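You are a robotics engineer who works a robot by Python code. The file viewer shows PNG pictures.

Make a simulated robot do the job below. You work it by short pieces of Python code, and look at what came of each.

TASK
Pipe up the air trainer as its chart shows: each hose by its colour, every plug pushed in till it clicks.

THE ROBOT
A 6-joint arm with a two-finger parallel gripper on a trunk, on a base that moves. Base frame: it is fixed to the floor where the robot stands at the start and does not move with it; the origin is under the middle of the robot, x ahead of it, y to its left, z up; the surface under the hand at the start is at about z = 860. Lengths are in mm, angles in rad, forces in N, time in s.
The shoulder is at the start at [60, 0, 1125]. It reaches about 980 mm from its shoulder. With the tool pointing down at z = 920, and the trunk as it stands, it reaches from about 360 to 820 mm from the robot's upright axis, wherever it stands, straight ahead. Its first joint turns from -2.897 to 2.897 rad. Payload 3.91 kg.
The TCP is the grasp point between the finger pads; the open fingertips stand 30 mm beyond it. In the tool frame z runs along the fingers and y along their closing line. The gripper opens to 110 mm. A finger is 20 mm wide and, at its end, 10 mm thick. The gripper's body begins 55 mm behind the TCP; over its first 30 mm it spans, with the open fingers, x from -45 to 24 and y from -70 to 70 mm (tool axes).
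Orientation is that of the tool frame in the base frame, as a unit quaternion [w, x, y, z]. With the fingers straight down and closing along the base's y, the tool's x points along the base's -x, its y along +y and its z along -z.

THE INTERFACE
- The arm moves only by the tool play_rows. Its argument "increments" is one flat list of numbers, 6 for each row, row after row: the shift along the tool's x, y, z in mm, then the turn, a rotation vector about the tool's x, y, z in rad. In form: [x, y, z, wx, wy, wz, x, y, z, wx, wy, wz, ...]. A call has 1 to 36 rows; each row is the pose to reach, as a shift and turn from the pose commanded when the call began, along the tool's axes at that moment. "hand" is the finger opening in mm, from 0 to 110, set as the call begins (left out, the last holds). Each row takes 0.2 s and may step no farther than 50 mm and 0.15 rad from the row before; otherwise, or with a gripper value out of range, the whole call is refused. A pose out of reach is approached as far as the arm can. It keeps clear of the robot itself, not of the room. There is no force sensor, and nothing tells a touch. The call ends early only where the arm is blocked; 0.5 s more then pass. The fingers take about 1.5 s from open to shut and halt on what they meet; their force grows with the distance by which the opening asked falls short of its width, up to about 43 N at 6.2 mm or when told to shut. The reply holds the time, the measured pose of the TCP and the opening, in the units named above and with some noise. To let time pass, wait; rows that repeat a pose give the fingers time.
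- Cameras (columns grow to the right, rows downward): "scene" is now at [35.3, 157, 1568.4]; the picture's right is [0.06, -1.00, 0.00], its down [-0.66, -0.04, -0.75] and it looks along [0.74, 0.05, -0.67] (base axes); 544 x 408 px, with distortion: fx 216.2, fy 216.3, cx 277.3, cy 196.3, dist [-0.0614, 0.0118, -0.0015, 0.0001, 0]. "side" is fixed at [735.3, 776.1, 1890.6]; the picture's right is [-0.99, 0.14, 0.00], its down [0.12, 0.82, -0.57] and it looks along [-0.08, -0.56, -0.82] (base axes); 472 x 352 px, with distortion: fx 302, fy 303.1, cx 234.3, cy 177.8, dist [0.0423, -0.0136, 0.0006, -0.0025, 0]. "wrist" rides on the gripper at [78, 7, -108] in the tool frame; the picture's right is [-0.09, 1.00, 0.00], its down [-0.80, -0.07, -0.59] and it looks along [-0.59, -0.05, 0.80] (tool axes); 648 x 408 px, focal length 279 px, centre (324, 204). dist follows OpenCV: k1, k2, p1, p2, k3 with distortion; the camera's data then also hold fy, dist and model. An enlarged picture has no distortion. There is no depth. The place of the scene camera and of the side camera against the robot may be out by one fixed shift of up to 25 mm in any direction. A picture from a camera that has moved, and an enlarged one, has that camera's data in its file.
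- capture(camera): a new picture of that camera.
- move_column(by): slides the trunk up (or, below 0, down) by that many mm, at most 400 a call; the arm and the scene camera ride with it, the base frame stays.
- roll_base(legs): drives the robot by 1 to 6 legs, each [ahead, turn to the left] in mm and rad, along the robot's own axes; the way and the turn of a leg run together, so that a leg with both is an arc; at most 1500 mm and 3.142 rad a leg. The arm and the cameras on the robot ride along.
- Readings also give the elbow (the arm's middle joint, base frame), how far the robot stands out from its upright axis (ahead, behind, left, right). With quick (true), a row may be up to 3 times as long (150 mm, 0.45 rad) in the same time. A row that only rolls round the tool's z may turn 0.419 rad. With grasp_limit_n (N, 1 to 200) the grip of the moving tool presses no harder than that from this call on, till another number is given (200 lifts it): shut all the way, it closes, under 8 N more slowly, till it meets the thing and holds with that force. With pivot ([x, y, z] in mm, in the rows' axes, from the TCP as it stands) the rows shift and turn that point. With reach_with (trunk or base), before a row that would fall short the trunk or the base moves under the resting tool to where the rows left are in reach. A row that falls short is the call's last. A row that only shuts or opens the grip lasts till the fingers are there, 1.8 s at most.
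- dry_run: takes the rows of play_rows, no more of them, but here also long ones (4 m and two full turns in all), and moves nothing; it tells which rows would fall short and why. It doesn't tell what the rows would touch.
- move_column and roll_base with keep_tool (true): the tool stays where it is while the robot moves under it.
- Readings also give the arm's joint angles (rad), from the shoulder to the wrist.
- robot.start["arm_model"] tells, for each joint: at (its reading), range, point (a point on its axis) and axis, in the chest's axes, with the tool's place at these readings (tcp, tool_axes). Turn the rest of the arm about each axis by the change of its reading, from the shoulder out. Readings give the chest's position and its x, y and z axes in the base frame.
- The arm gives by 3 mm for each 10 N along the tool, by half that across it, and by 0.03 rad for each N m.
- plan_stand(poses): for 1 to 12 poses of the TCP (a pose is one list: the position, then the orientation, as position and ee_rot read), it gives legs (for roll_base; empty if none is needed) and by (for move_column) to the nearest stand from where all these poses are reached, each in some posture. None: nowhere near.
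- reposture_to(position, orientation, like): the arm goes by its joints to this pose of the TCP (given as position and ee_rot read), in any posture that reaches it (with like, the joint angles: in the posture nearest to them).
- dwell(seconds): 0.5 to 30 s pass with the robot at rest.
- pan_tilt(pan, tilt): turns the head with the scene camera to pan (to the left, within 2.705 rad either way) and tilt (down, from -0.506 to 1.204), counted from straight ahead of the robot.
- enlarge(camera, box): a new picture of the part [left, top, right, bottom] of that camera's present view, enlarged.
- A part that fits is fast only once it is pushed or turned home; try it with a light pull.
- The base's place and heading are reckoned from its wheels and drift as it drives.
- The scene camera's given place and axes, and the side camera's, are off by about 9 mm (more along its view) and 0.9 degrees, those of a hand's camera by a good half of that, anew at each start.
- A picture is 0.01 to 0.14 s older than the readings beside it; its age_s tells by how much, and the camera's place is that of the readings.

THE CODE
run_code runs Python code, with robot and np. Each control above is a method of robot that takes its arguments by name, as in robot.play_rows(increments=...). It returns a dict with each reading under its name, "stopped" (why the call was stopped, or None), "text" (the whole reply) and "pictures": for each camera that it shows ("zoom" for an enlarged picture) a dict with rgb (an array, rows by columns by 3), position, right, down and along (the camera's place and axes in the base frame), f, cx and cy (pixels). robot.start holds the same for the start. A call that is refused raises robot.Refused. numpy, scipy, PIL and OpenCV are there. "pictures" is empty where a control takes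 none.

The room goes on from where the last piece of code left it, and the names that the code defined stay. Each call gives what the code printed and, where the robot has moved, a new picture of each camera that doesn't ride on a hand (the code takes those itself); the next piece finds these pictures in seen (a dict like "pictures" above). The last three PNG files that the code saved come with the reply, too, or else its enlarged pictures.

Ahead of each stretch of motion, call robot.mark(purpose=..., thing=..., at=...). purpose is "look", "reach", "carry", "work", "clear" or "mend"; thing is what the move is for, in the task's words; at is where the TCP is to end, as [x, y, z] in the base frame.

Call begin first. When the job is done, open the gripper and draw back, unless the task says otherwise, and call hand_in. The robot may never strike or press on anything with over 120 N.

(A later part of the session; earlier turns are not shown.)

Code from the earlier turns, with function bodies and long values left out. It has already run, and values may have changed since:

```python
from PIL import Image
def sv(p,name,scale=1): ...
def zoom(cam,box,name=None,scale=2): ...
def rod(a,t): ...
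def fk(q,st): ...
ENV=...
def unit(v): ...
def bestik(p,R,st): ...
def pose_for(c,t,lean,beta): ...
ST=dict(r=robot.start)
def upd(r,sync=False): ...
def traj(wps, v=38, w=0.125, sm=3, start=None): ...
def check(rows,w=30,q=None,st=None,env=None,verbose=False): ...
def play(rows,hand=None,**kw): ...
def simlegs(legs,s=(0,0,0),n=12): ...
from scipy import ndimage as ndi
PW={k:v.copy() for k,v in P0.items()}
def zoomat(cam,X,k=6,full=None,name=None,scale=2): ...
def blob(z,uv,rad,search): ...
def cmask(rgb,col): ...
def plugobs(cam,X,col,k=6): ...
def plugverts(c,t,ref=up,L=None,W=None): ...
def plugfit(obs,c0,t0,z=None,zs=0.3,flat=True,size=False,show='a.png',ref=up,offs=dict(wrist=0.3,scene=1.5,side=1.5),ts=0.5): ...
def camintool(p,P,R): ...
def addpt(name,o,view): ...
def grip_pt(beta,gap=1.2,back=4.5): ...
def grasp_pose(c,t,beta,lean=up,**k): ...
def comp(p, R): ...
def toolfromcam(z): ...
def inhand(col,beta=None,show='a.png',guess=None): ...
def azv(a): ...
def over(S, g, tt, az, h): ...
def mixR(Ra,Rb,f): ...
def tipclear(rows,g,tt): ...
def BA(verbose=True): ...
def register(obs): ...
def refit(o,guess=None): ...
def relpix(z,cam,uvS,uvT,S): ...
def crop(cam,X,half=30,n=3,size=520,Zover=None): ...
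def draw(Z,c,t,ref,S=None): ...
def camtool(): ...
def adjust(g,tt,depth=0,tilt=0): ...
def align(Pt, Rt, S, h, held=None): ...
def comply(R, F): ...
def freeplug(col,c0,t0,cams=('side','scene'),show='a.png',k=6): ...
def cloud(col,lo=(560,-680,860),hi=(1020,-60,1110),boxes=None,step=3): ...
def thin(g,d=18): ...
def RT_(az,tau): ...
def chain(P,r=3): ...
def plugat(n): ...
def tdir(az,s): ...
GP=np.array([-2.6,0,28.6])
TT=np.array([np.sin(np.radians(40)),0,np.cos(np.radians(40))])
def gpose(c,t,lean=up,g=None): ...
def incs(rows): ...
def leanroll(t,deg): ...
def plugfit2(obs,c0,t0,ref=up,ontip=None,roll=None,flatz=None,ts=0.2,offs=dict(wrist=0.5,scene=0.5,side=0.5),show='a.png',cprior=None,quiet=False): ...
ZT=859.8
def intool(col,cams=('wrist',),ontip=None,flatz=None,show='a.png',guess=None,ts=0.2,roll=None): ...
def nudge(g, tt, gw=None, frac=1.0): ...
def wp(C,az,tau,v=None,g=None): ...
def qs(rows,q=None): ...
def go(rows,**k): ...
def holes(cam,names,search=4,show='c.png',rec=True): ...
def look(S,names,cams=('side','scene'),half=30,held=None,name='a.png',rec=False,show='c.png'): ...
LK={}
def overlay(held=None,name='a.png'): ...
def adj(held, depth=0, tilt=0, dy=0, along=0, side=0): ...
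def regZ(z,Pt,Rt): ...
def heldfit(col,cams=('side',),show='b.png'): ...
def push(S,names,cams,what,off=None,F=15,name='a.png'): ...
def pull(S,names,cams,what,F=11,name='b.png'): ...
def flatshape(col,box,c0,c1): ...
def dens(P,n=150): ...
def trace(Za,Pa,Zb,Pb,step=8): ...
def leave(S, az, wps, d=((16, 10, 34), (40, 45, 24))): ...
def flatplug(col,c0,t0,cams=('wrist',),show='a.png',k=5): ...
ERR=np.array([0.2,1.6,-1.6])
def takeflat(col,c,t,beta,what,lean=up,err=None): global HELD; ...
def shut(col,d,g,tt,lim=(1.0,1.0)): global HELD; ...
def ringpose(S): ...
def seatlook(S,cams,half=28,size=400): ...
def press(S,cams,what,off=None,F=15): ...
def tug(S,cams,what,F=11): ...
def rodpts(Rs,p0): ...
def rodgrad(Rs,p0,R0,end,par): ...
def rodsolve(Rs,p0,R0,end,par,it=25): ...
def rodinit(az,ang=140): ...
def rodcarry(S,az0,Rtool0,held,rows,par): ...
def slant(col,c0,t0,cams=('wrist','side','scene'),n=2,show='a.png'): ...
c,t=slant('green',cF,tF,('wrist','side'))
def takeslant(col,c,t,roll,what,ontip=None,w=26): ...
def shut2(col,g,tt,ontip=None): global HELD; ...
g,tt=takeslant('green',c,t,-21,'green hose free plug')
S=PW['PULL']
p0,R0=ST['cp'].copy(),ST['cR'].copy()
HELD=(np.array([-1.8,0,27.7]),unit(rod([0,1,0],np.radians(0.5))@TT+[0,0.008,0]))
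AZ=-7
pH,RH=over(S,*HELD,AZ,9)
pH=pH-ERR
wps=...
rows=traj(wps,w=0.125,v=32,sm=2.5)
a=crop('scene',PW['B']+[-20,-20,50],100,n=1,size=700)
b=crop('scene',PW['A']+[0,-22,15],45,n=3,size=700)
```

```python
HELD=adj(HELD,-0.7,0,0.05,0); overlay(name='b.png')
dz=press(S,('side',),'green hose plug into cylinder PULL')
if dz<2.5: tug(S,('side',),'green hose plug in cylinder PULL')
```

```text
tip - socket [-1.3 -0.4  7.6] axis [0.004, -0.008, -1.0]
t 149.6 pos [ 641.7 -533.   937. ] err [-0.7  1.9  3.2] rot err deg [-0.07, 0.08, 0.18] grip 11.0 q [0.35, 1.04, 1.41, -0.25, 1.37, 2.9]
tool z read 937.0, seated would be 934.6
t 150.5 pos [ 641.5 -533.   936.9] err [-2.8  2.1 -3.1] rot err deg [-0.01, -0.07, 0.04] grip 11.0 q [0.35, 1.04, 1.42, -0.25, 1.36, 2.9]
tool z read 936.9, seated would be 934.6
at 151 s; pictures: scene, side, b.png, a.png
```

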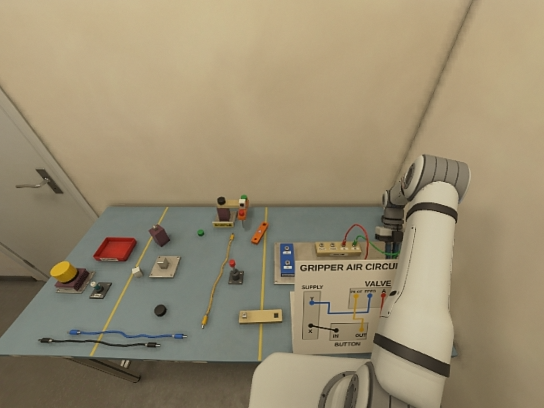

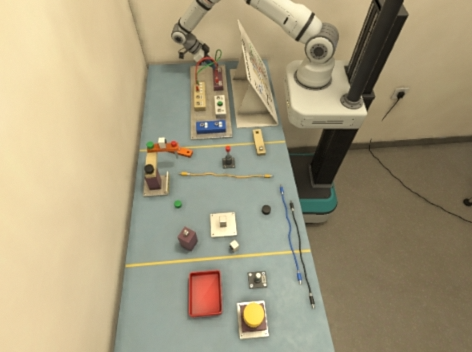

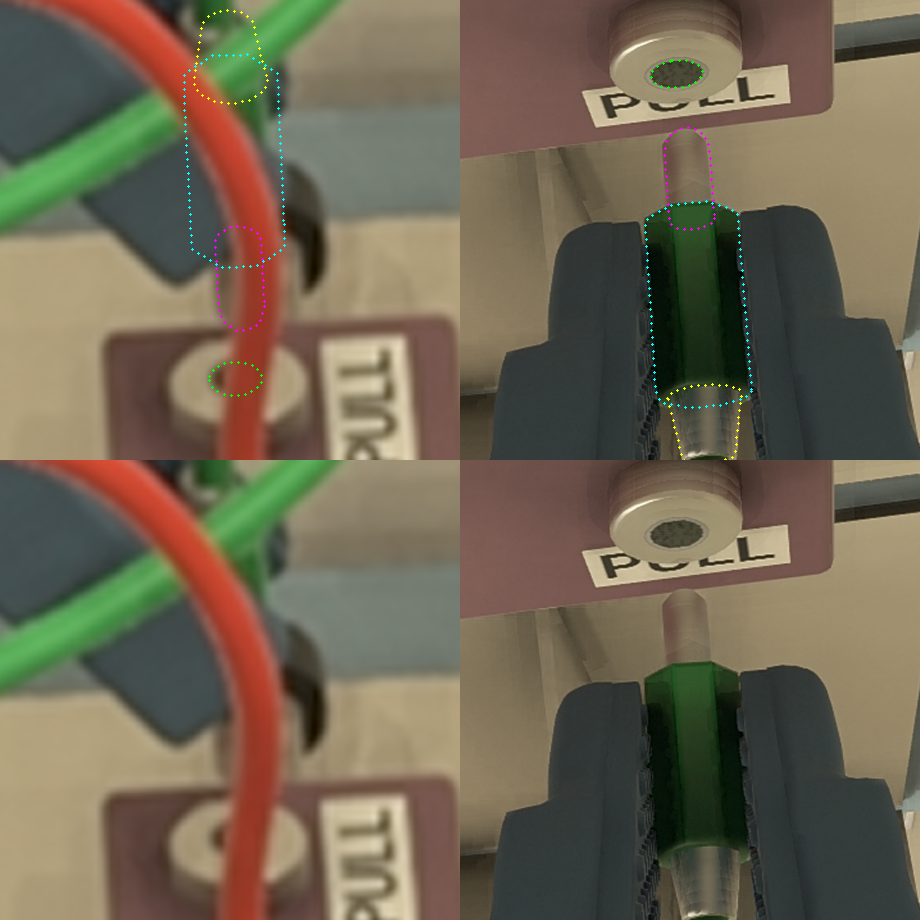

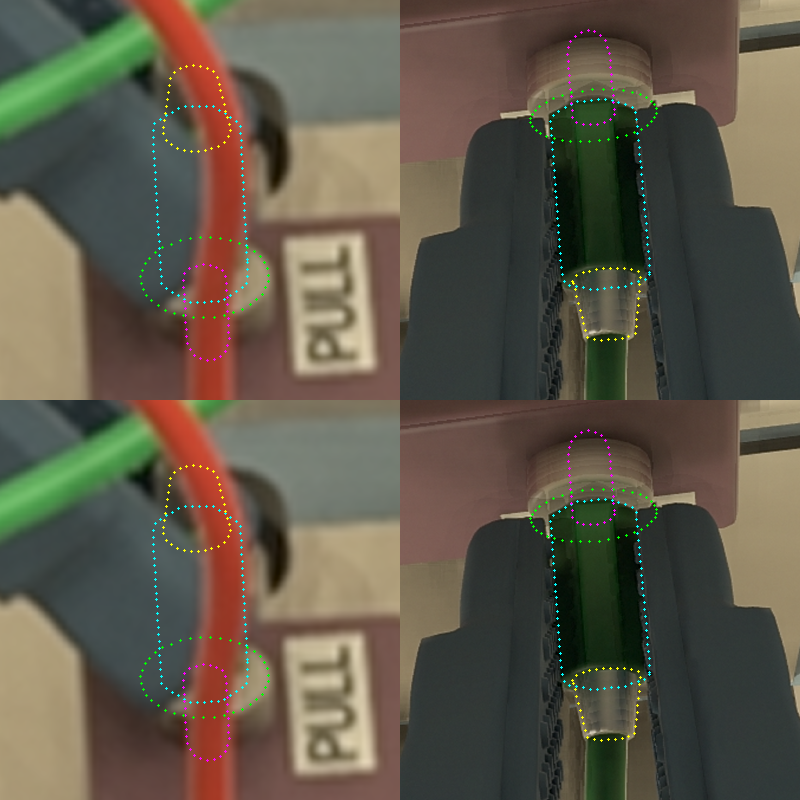

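```python
zw=zoom('wrist',[285,122,375,179],'a.png')
a=crop('side',S+[0,0,10],26,n=6,size=800); Image.fromarray(a['rgb']).save('b.png')
w=robot.capture(camera='wrist')['pictures']['wrist']; sv(w,'c.png',1.5)
```

```text
at 151 s; pictures: a.png, b.png, c.png
```

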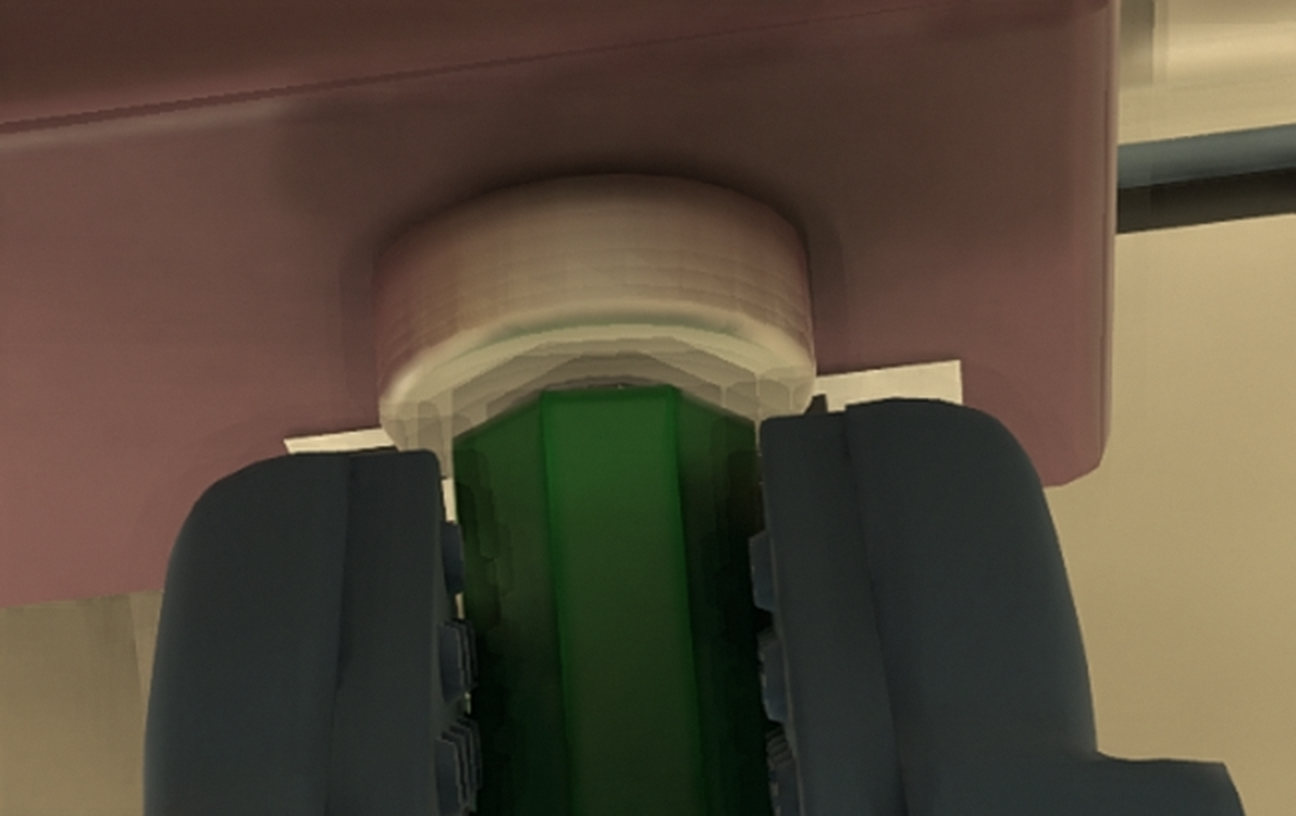

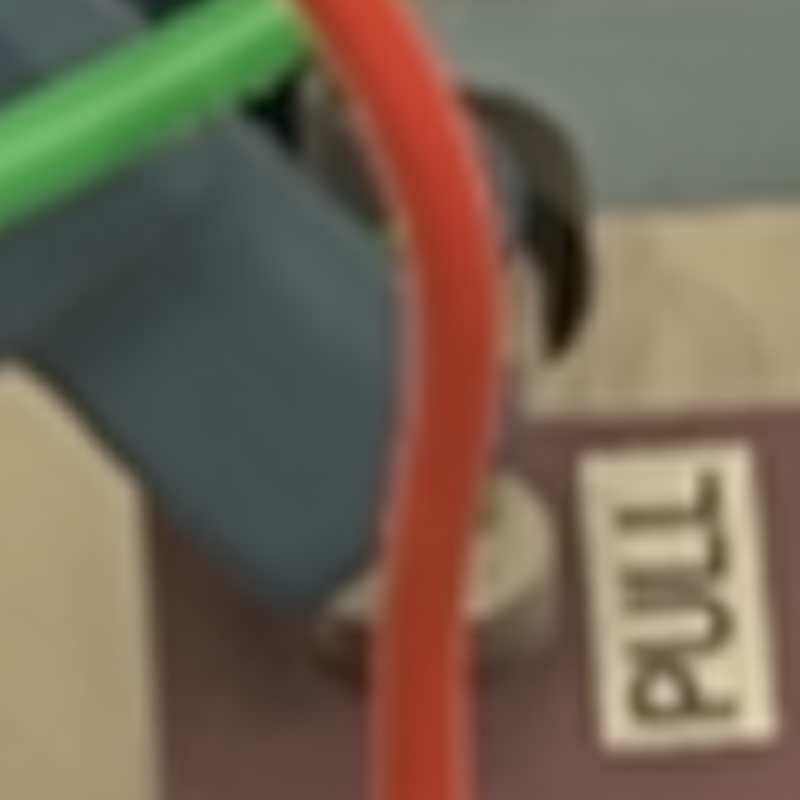

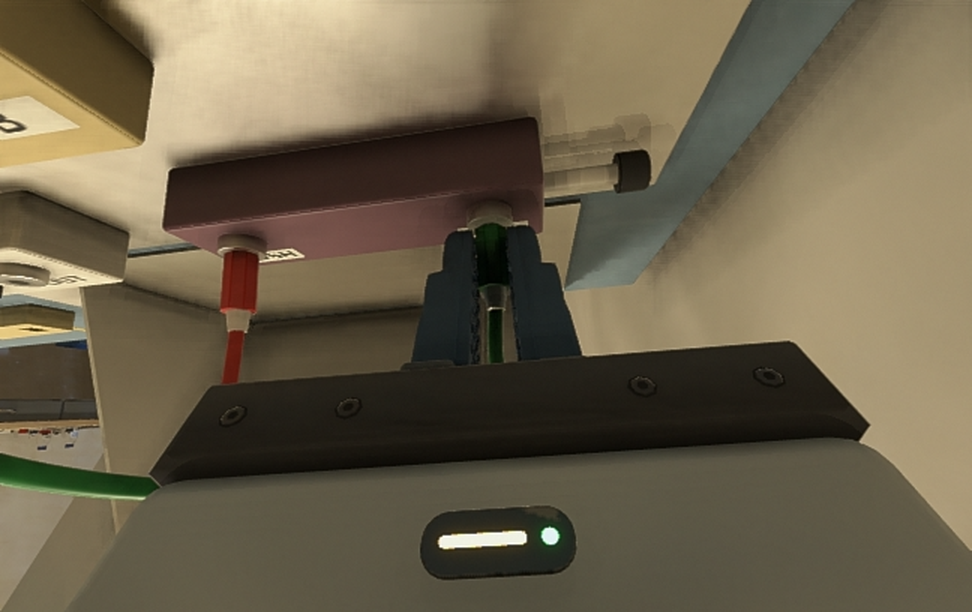

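```python
R1=ST['cR'].copy(); seat=np.array([641.5,-534.5,937.2]); LK['neutral']=seat
robot.mark(purpose='work',thing='green hose plug into cylinder PULL',at=seat.round().tolist())
play(traj([(seat+[0,0,1.5],R1,3),(seat+comply(R1,22),R1,2.5)],sm=1))
LK['im'],dz=seatlook(S,('side',)); Image.fromarray(LK['im']).save('b.png')
zw=zoom('wrist',[285,122,375,179],'a.png',1.5)
```

```text
t 151.8 pos [ 642.9 -533.2  935.9] err [3.  1.1 3.9] rot err deg [-0.2, -0.42, 0.22] grip 11.0 q [0.35, 1.04, 1.42, -0.25, 1.35, 2.9]
tool z read 935.9, seated would be 934.8
at 152 s; pictures: scene, side, b.png, a.png
```

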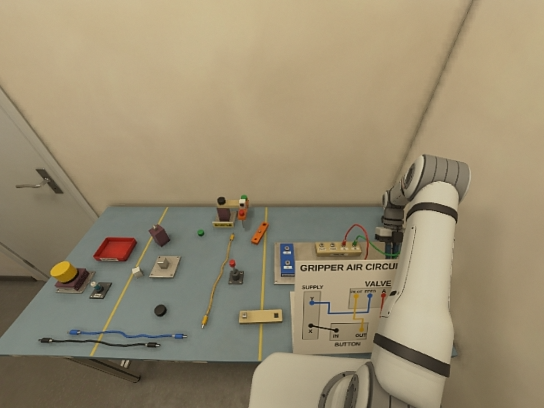

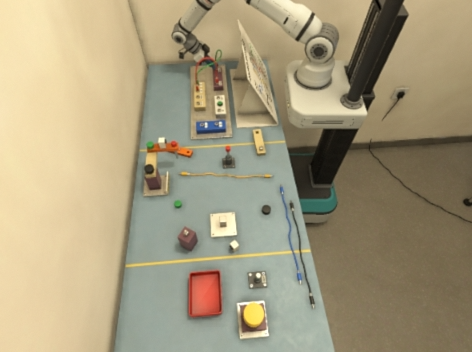

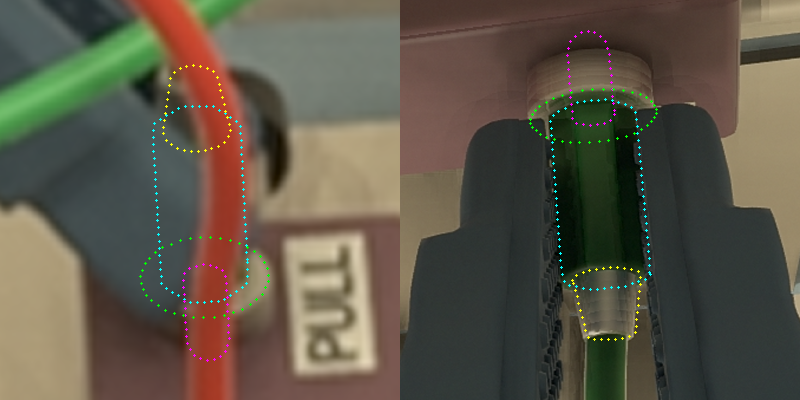

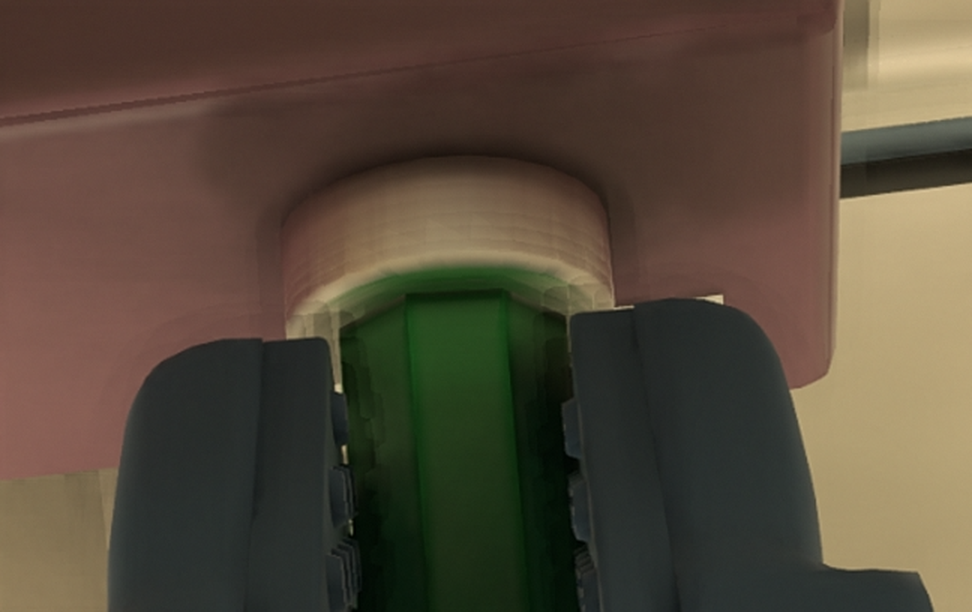

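```python
LK['neutral']=np.array([642.3,-534.5,937.7])
tug(S,('side',),'green hose plug in cylinder PULL',F=12)
zw=zoom('wrist',[285,122,375,179],'b.png',1.5)
```

```text
t 153.0 pos [ 643.2 -533.   936.3] err [ 0.   1.6 -4.2] rot err deg [-0.14, -0.43, 0.08] grip 11.0 q [0.35, 1.03, 1.42, -0.25, 1.35, 2.9]
tool z read 936.3, seated would be 934.8
at 153 s; pictures: scene, side, a.png, b.png
```

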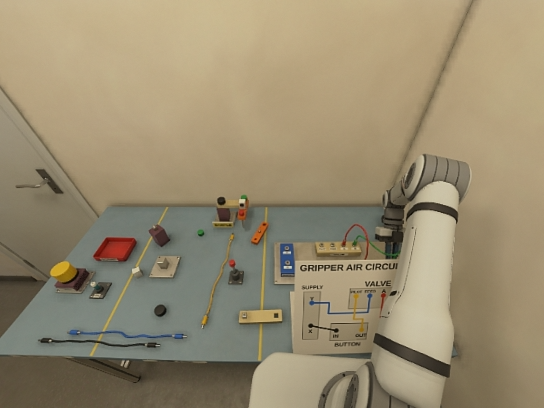

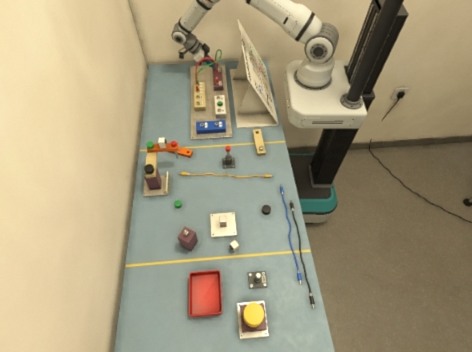

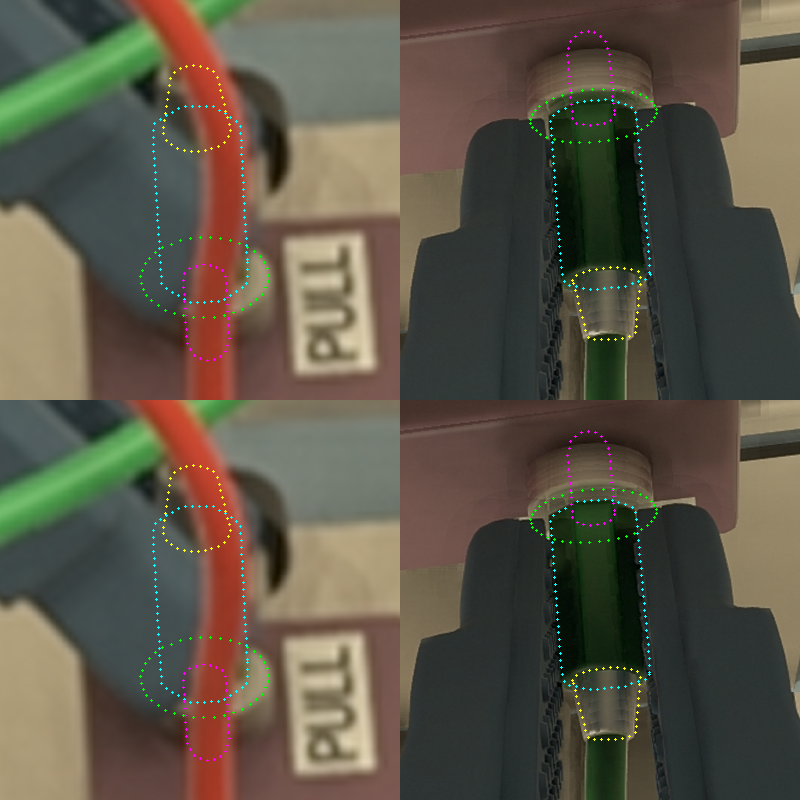

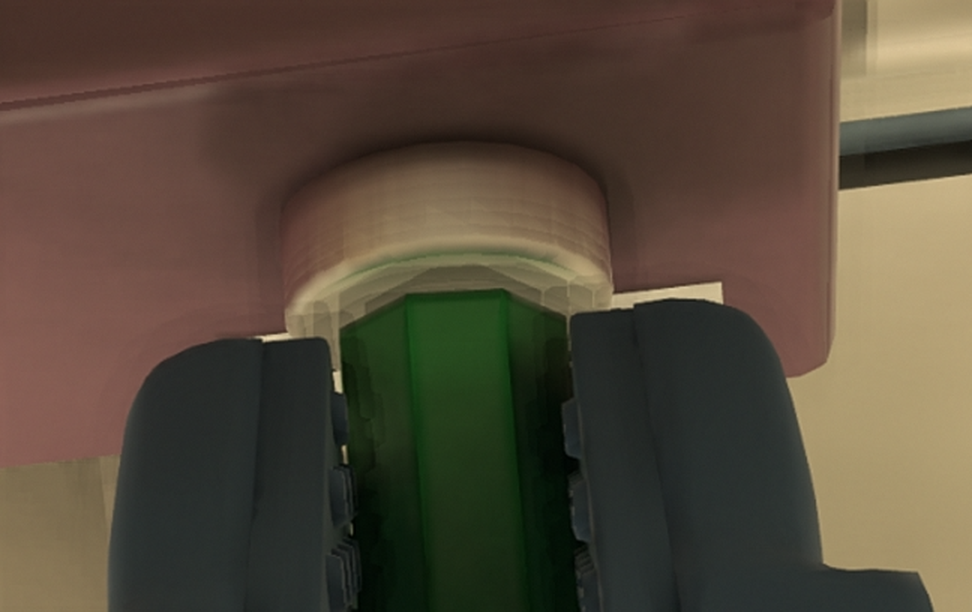

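```python
robot.mark(purpose='work',thing='green hose plug in cylinder PULL, light pull',at=(ST['cp']+[0,0,2]).round().tolist())
play([(ST['cp']+[0,0,1],R1),(ST['cp']+[0,0,2],R1)])
zw=zoom('wrist',[285,122,375,179],'b.png',1.5)
```

```text
t 153.6 pos [ 642.  -533.5  938.4] err [-1.2  1.1 -4.1] rot err deg [-0.14, -0.43, 0.08] grip 11.0 q [0.35, 1.03, 1.42, -0.25, 1.36, 2.9]
at 154 s; pictures: scene, side, b.png
```

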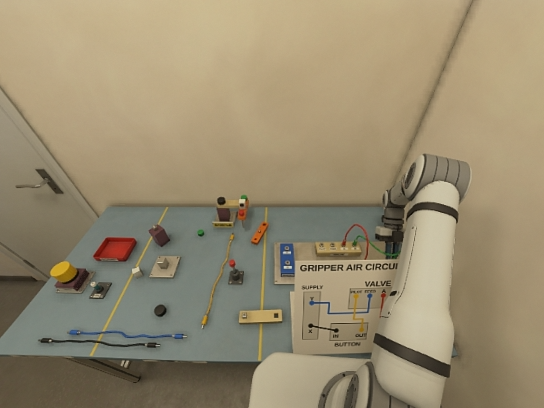

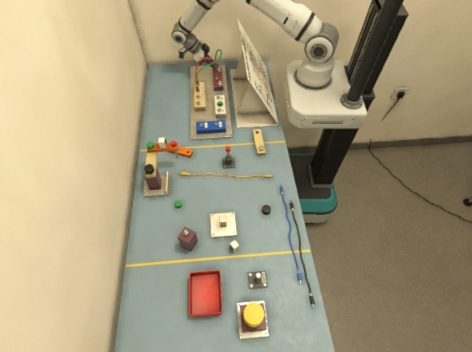

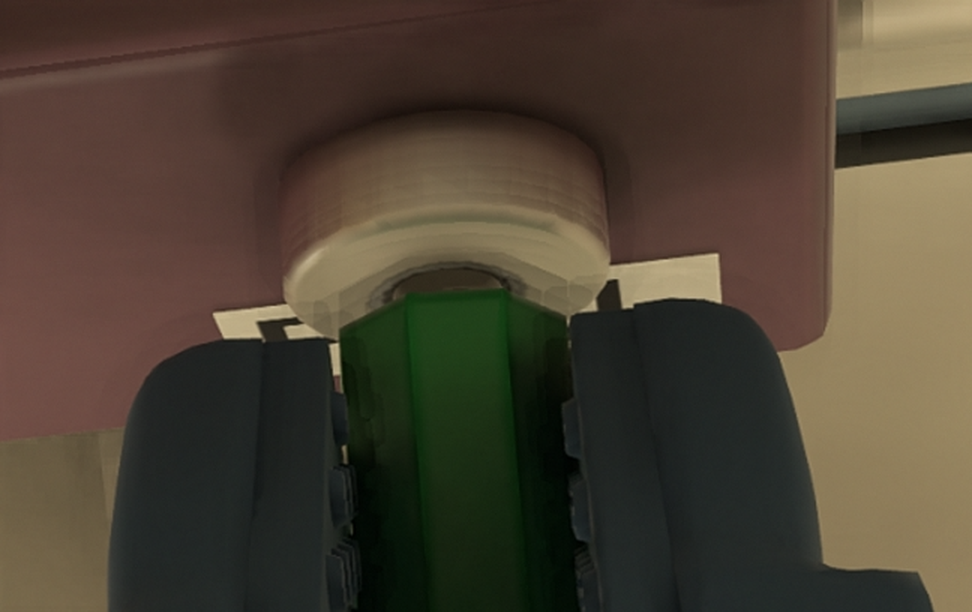

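```python
robot.mark(purpose='mend',thing='green hose plug, lift clear of PULL',at=(ST['cp']+[0,0,15]).round().tolist())
p=np.array([642.6,-534.7,ST['cp'][2]+14.5])
play(traj([(p,R1,4)],sm=1))
Pt,Rt=look(S,['PULL','OUT'],cams=('side',),show=None)
zw=zoom('wrist',[270,105,390,225],'b.png',1.5)
```

```text
t 154.9 pos [ 642.8 -532.6  955.4] err [ 0.2  2.1 -1.6] rot err deg [-0.09, -0.28, 0.18] grip 11.0 q [0.35, 1.0, 1.43, -0.25, 1.38, 2.89]
PULL off [-2.9  1.6] dia [3.6 7. ] exp [3.7 7. ] ok
OUT off [-2.6  4.7] dia [ 2.2 10.3] exp [ 2.2 10.4] ok
registered tool [ 642.7 -533.7  955. ] cmd [ 642.6 -534.7  957. ] read [ 642.8 -532.6  955.4] cost 2.5
tip - socket [-0.   0.1  6.5] axis [0.005, -0.008, -1.0]
at 155 s; pictures: scene, side, a.png, b.png
```

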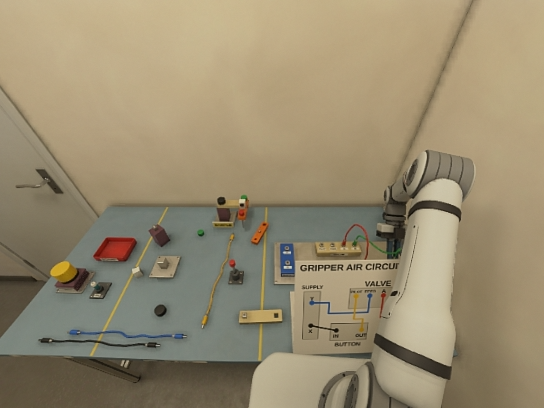

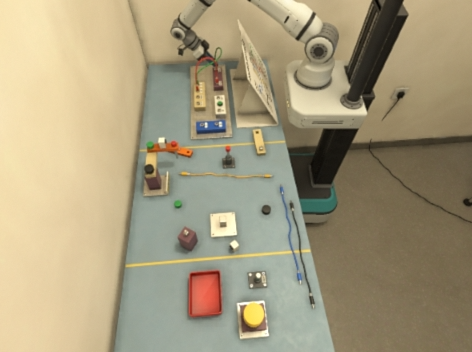

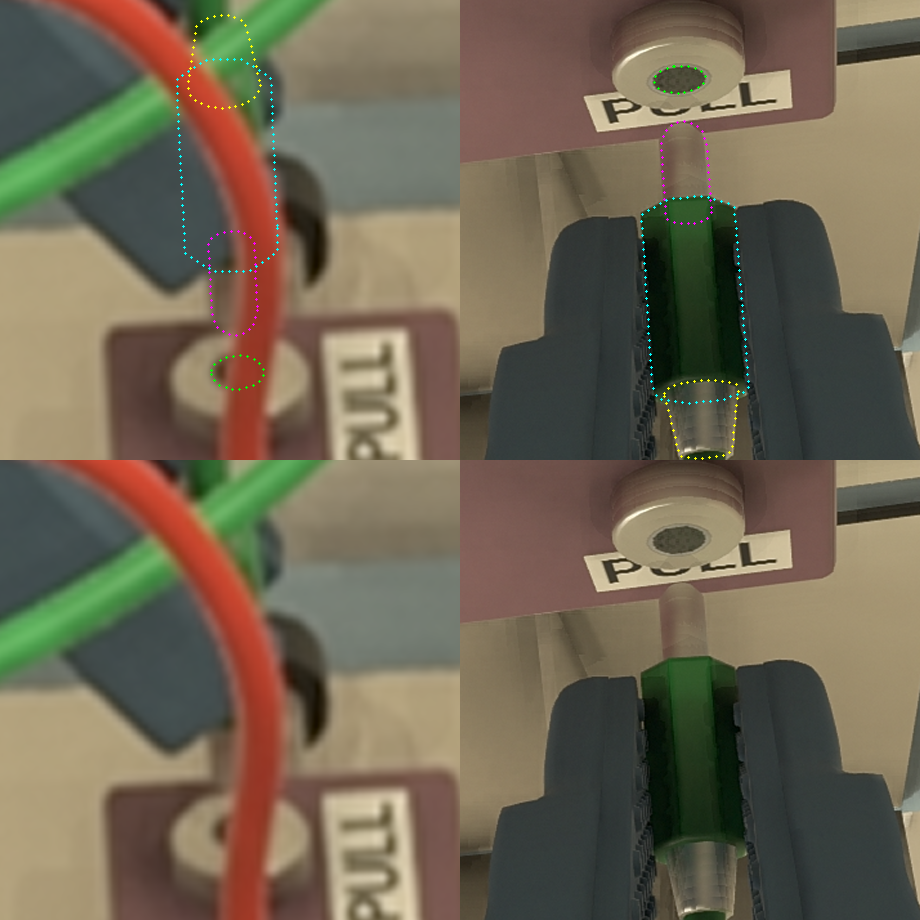

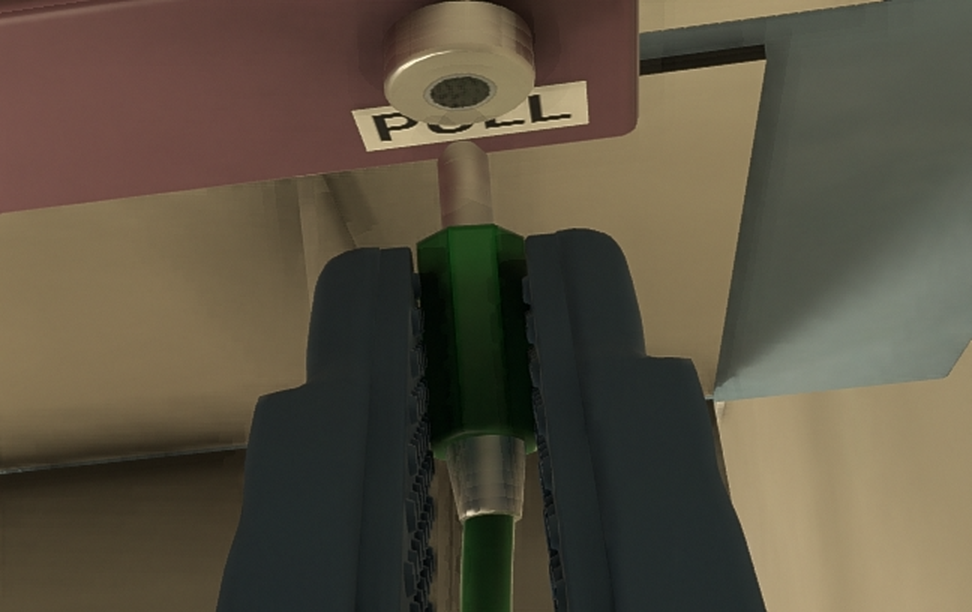

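```python
HELD=adj(HELD,0,-2,-0.2,0,-0.5); overlay(name='c.png')
def gapnow(name=None):
    z=zoom('wrist',[285,112,375,169]); a=z['rgb'].astype(float)
    if name: sv(z,name,1.2)
    GI.append(z['rgb'][:,170:450])
    g=ndi.gaussian_filter1d(a[:,290:320].mean((1,2)),1.0); d=np.gradient(g); i=np.argmax(d[20:200])+20
    return (i+(d[i-1]-d[i+1])/(2*(d[i-1]-2*d[i]+d[i+1])))/ (z['f']/168)
GI=[]
p1,R1=align(Pt,Rt,S,1.0); seat=p1-[0,0,14.6]
robot.mark(purpose='work',thing='green hose plug into cylinder PULL',at=seat.round().tolist())
play(traj([(p1,R1,3.5),(seat+[0,0,2.5],R1,4)],sm=1,w=0.03)); print('cmd gap 2.5',round(gapnow(),2))
for F in(0,10,20):
    play([(seat+comply(R1,F),R1)]); print('F',F,'cmd gap',round(comply(R1,F)[2],1),'edge',round(gapnow(),2))
Image.fromarray(np.hstack(GI)).save('a.png')
```

```text
tip - socket [-0.1  0.4  6.5] axis [-0.028, 0.004, -1.0]
t 156.4 pos [ 642.3 -533.1  940. ] err [0.9 1.8 0. ] rot err deg [0.37, -0.02, -0.04] grip 11.0 q [0.36, 1.02, 1.44, -0.24, 1.34, 2.89]
cmd gap 2.5 10.67
t 156.8 pos [ 640.9 -533.2  939.7] err [-0.5  1.7  2.2] rot err deg [0.05, 0.1, 0.07] grip 11.0 q [0.36, 1.02, 1.44, -0.24, 1.34, 2.89]
F 0 cmd gap 0.0 edge 11.44
t 157.3 pos [ 642.  -533.1  937.2] err [1.3 1.7 2.1] rot err deg [0.33, -0.02, -0.15] grip 11.0 q [0.36, 1.02, 1.44, -0.24, 1.33, 2.89]
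F 10 cmd gap -2.4 edge 13.99
t 157.8 pos [ 640.9 -533.1  936. ] err [0.9 1.6 3.3] rot err deg [0.15, -0.01, 0.03] grip 11.0 q [0.36, 1.03, 1.44, -0.24, 1.33, 2.9]
F 20 cmd gap -4.8 edge 16.18
at 158 s; pictures: scene, side, c.png, a.png
```

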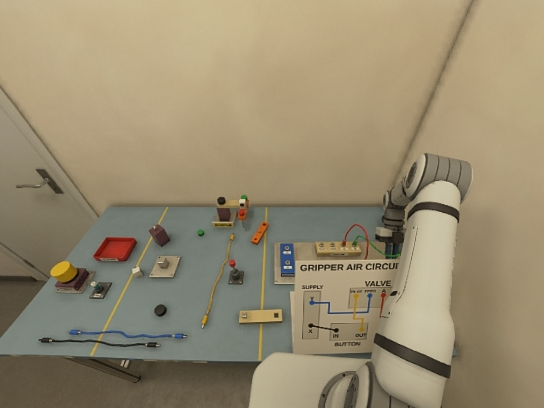

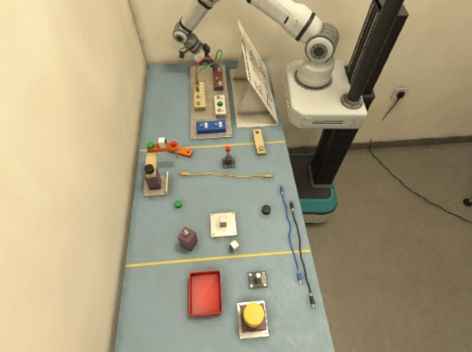

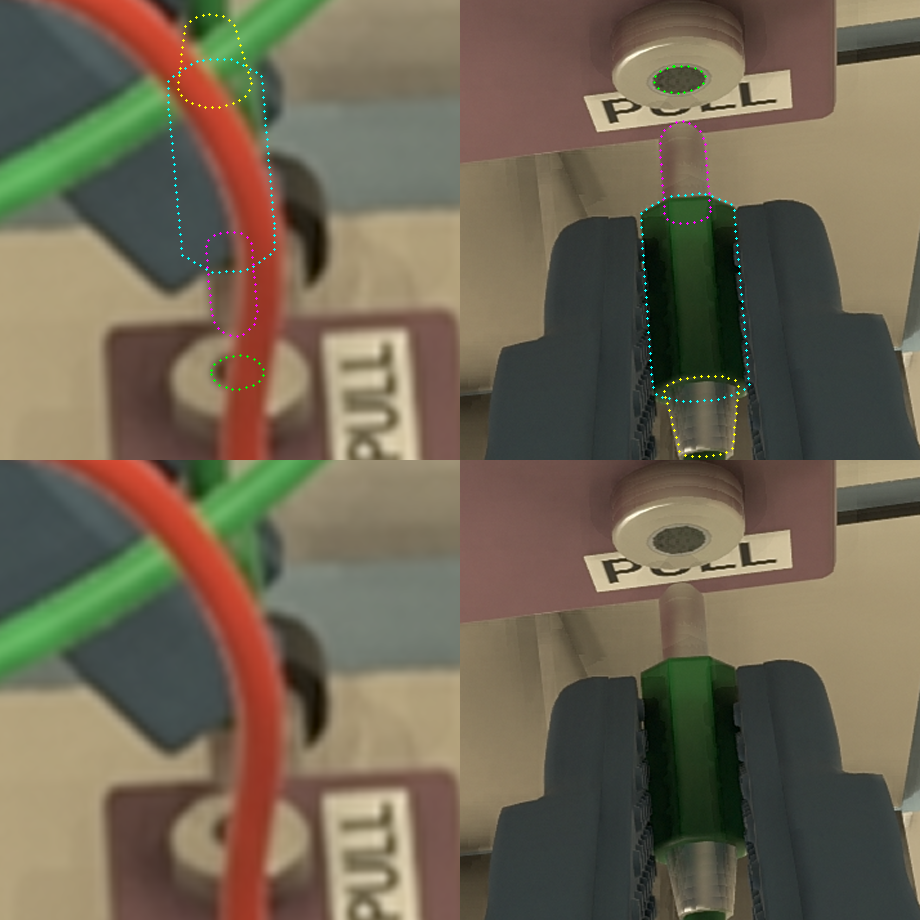

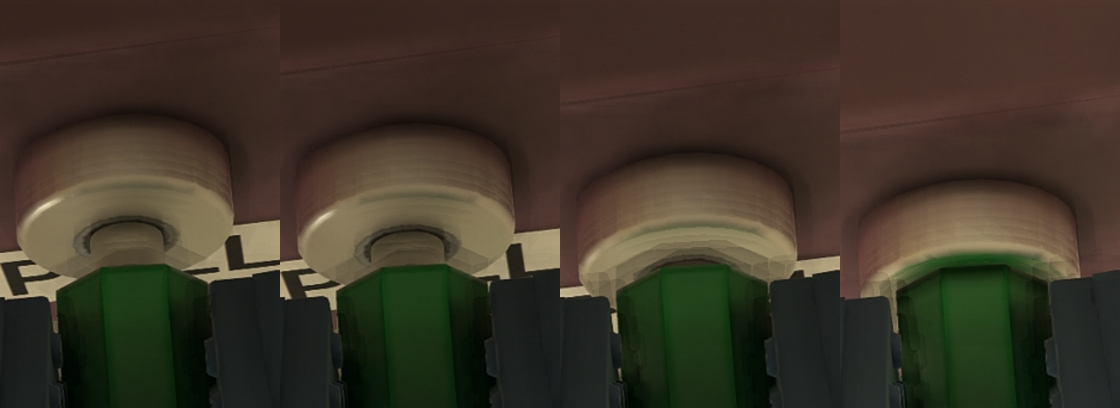

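```python
GI=[GI[-1]]
play([(seat+comply(R1,26),R1),(seat+comply(R1,32),R1)]); print('edge',round(gapnow(),2))
Image.fromarray(np.hstack(GI)).save('a.png')
```

```text
t 158.3 pos [ 640.9 -533.1  936. ] err [1.8 1.5 6.2] rot err deg [0.01, -0.0, -0.04] grip 11.0 q [0.36, 1.03, 1.44, -0.24, 1.33, 2.9]
edge 16.17
at 158 s; pictures: scene, side, a.png
```

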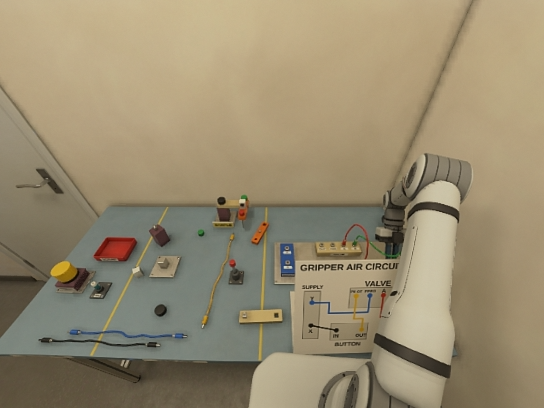

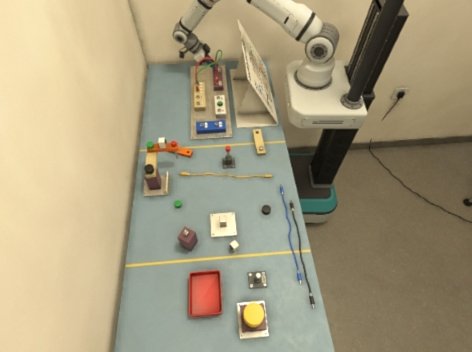

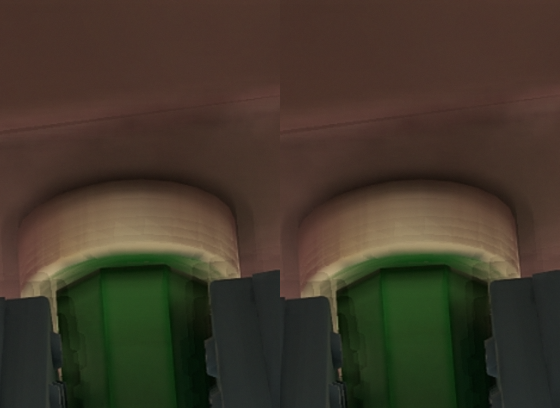

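```python
LK['neutral']=seat.copy(); p=seat-comply(R1,17)
robot.mark(purpose='work',thing='green hose plug in cylinder PULL, light pull',at=p.round().tolist())
play(traj([(p,R1,4)],sm=1)); print('edge',round(gapnow(),2))
Image.fromarray(np.hstack(GI)).save('a.png')
```

```text
t 159.7 pos [ 642.  -532.8  937. ] err [-0.7  2.2 -4.6] rot err deg [0.14, -0.26, 0.04] grip 11.0 q [0.36, 1.02, 1.44, -0.24, 1.32, 2.89]
edge 14.15
at 160 s; pictures: scene, side, a.png
```

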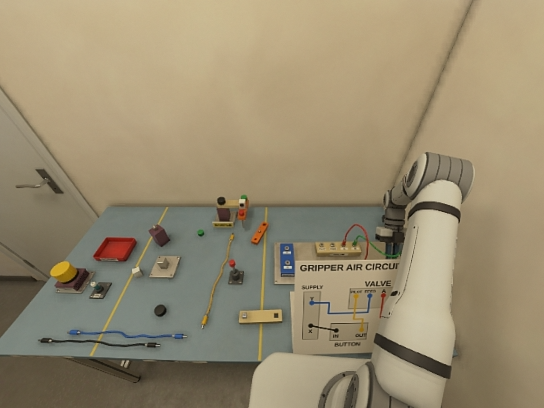

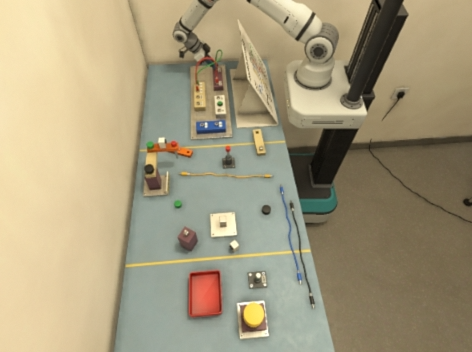

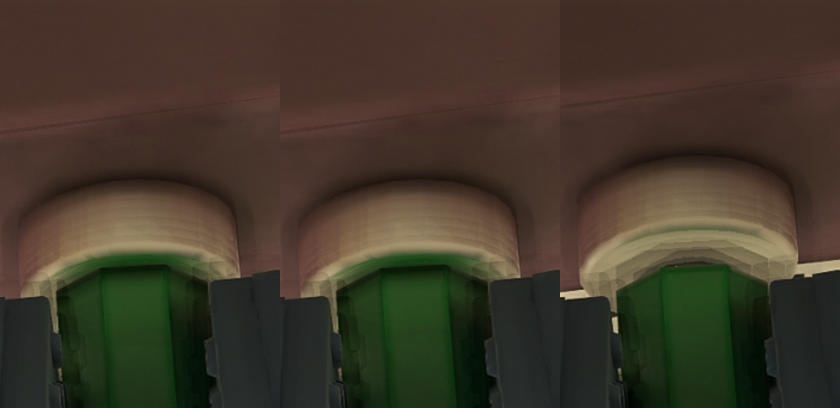

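```python
p=seat+[0,0,13.6+22]
robot.mark(purpose='mend',thing='green hose plug, lift clear of PULL',at=p.round().tolist())
play(traj([(seat+[0,0,15],R1,4),(p,R1,9)],sm=1))
Pt,Rt=look(S,['PULL','OUT'],cams=('side',),show=None,half=34)
a=crop('side',Pt+Rt@HELD[0],36,n=6,size=800); Image.fromarray(np.hstack([a['rgb'],draw(a,Pt+Rt@HELD[0],Rt@HELD[1],Rt[:,0],S)])).save('b.png')
```

```text
t 161.3 pos [ 642.  -533.4  972.6] err [ 0.6  1.5 -0.5] rot err deg [0.14, -0.26, 0.04] grip 11.0 q [0.36, 0.96, 1.46, -0.24, 1.37, 2.88]
PULL off [0.2 1.4] dia [4.3 7. ] exp [4.3 7. ] ok
OUT off [-0.3  2. ] dia [ 2.6 10.3] exp [ 2.6 10.4] ok
registered tool [ 641.8 -535.3  971.7] cmd [ 641.4 -534.9  973.1] read [ 642.  -533.4  972.6] cost 1.5
tip - socket [ 0.2 -1.2 22.7] axis [-0.001, 0.005, -1.0]
at 161 s; pictures: scene, side, a.png, b.png
```

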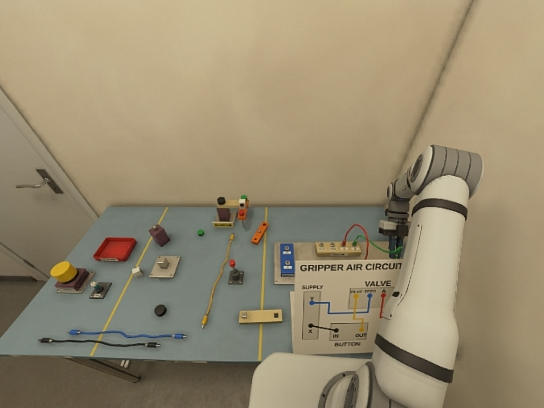

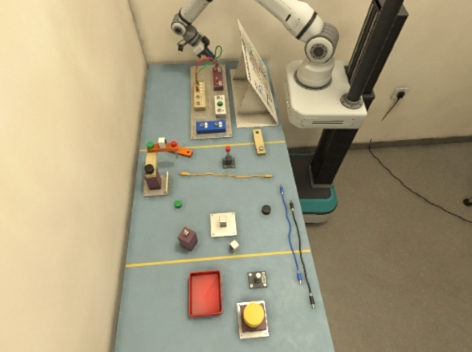

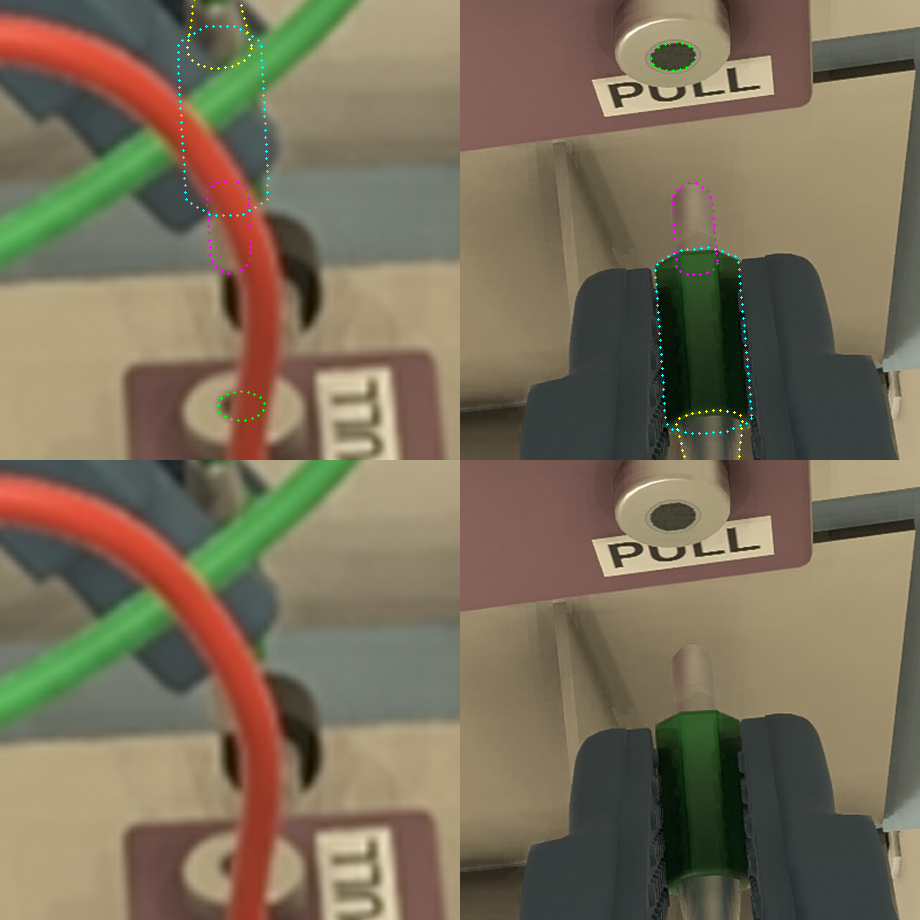

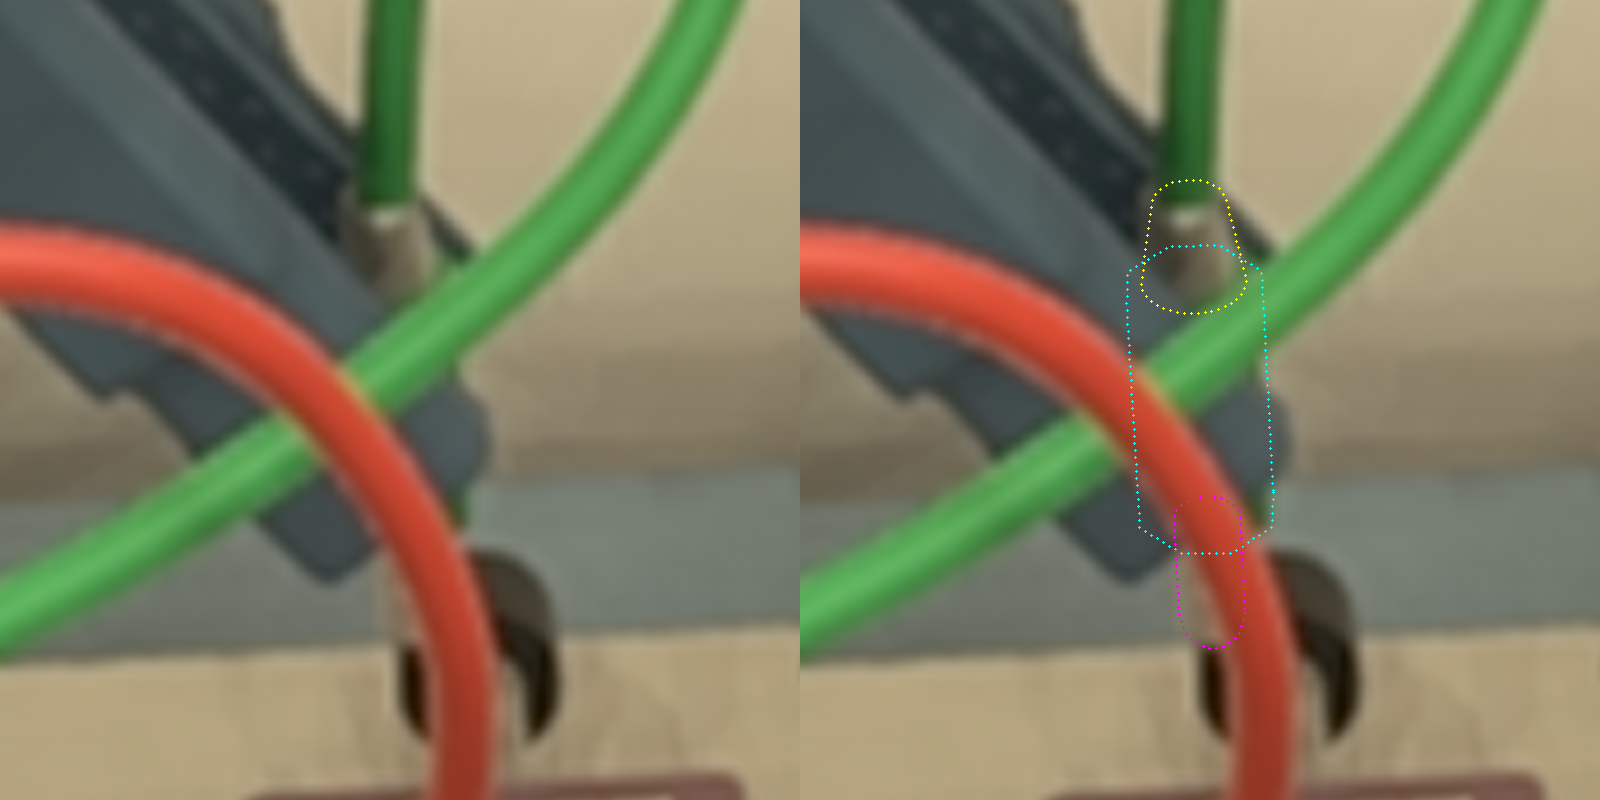

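```python
HELD=adj(HELD,0,-0.7,0,0,0)
p1,R1=align(Pt,Rt,S,1.0); p1[1]-=0.6; p1[2]+=0.4; seat=p1-[0,0,14.6]; GI=[]
robot.mark(purpose='work',thing='green hose plug into cylinder PULL',at=seat.round().tolist())
play(traj([(p1+[0,0,3],R1,9),(p1,R1,4),(seat,R1,4)],sm=1,w=0.03)); print('cmd gap 0',round(gapnow(),2))
for F in(11.5,):
    play([(seat+comply(R1,F),R1)]); print('F',F,'cmd gap',round(comply(R1,F)[2],1),'edge',round(gapnow(),2))
Image.fromarray(np.hstack(GI)).save('a.png')
```

```text
t 163.2 pos [ 640.8 -532.5  939.6] err [0.2 1.4 2.2] rot err deg [-0.01, 0.39, -0.03] grip 11.0 q [0.36, 1.01, 1.45, -0.25, 1.32, 2.9]
cmd gap 0 15.74
t 163.8 pos [ 639.9 -532.1  936.5] err [0.1 1.7 1.9] rot err deg [-0.14, 0.03, 0.01] grip 11.0 q [0.36, 1.02, 1.45, -0.25, 1.31, 2.9]
F 11.5 cmd gap -2.8 edge 15.07
at 164 s; pictures: scene, side, a.png
```

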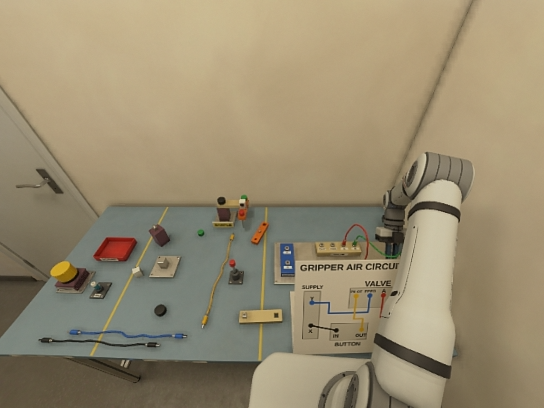

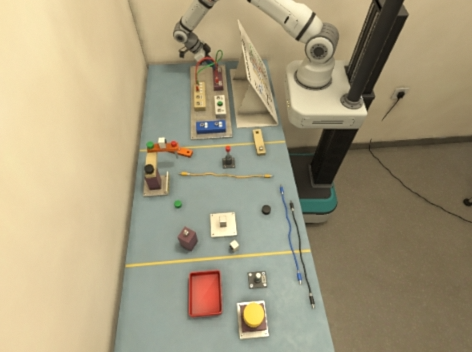

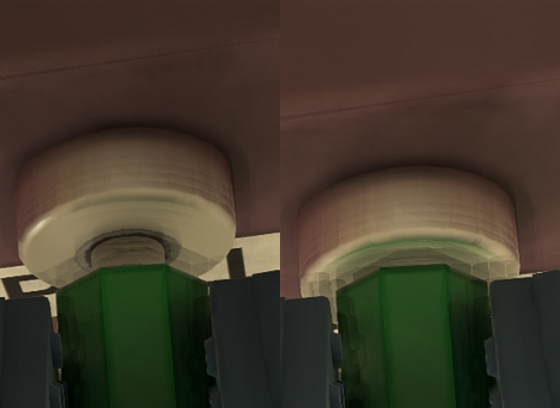

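```python
play([(seat+comply(R1,F),R1) for F in(20,28,34,34)]); print('edge',round(gapnow(),2))
LK['neutral']=seat.copy(); p=seat-comply(R1,11)
robot.mark(purpose='work',thing='green hose plug in cylinder PULL, light pull',at=p.round().tolist())
play(traj([(p,R1,4)],sm=1)); print('edge',round(gapnow(),2))
Image.fromarray(np.hstack(GI)).save('a.png')
```

```text
t 164.7 pos [ 641.8 -532.9  935.1] err [3.6 0.8 6. ] rot err deg [-0.14, 0.03, 0.01] grip 11.0 q [0.36, 1.02, 1.45, -0.25, 1.31, 2.9]
edge 16.09
t 165.7 pos [ 641.6 -533.   935.2] err [ 0.2  1.  -4.9] rot err deg [-0.15, -0.22, 0.01] grip 11.0 q [0.36, 1.01, 1.46, -0.24, 1.3, 2.9]
edge 16.01
at 166 s; pictures: scene, side, a.png
```

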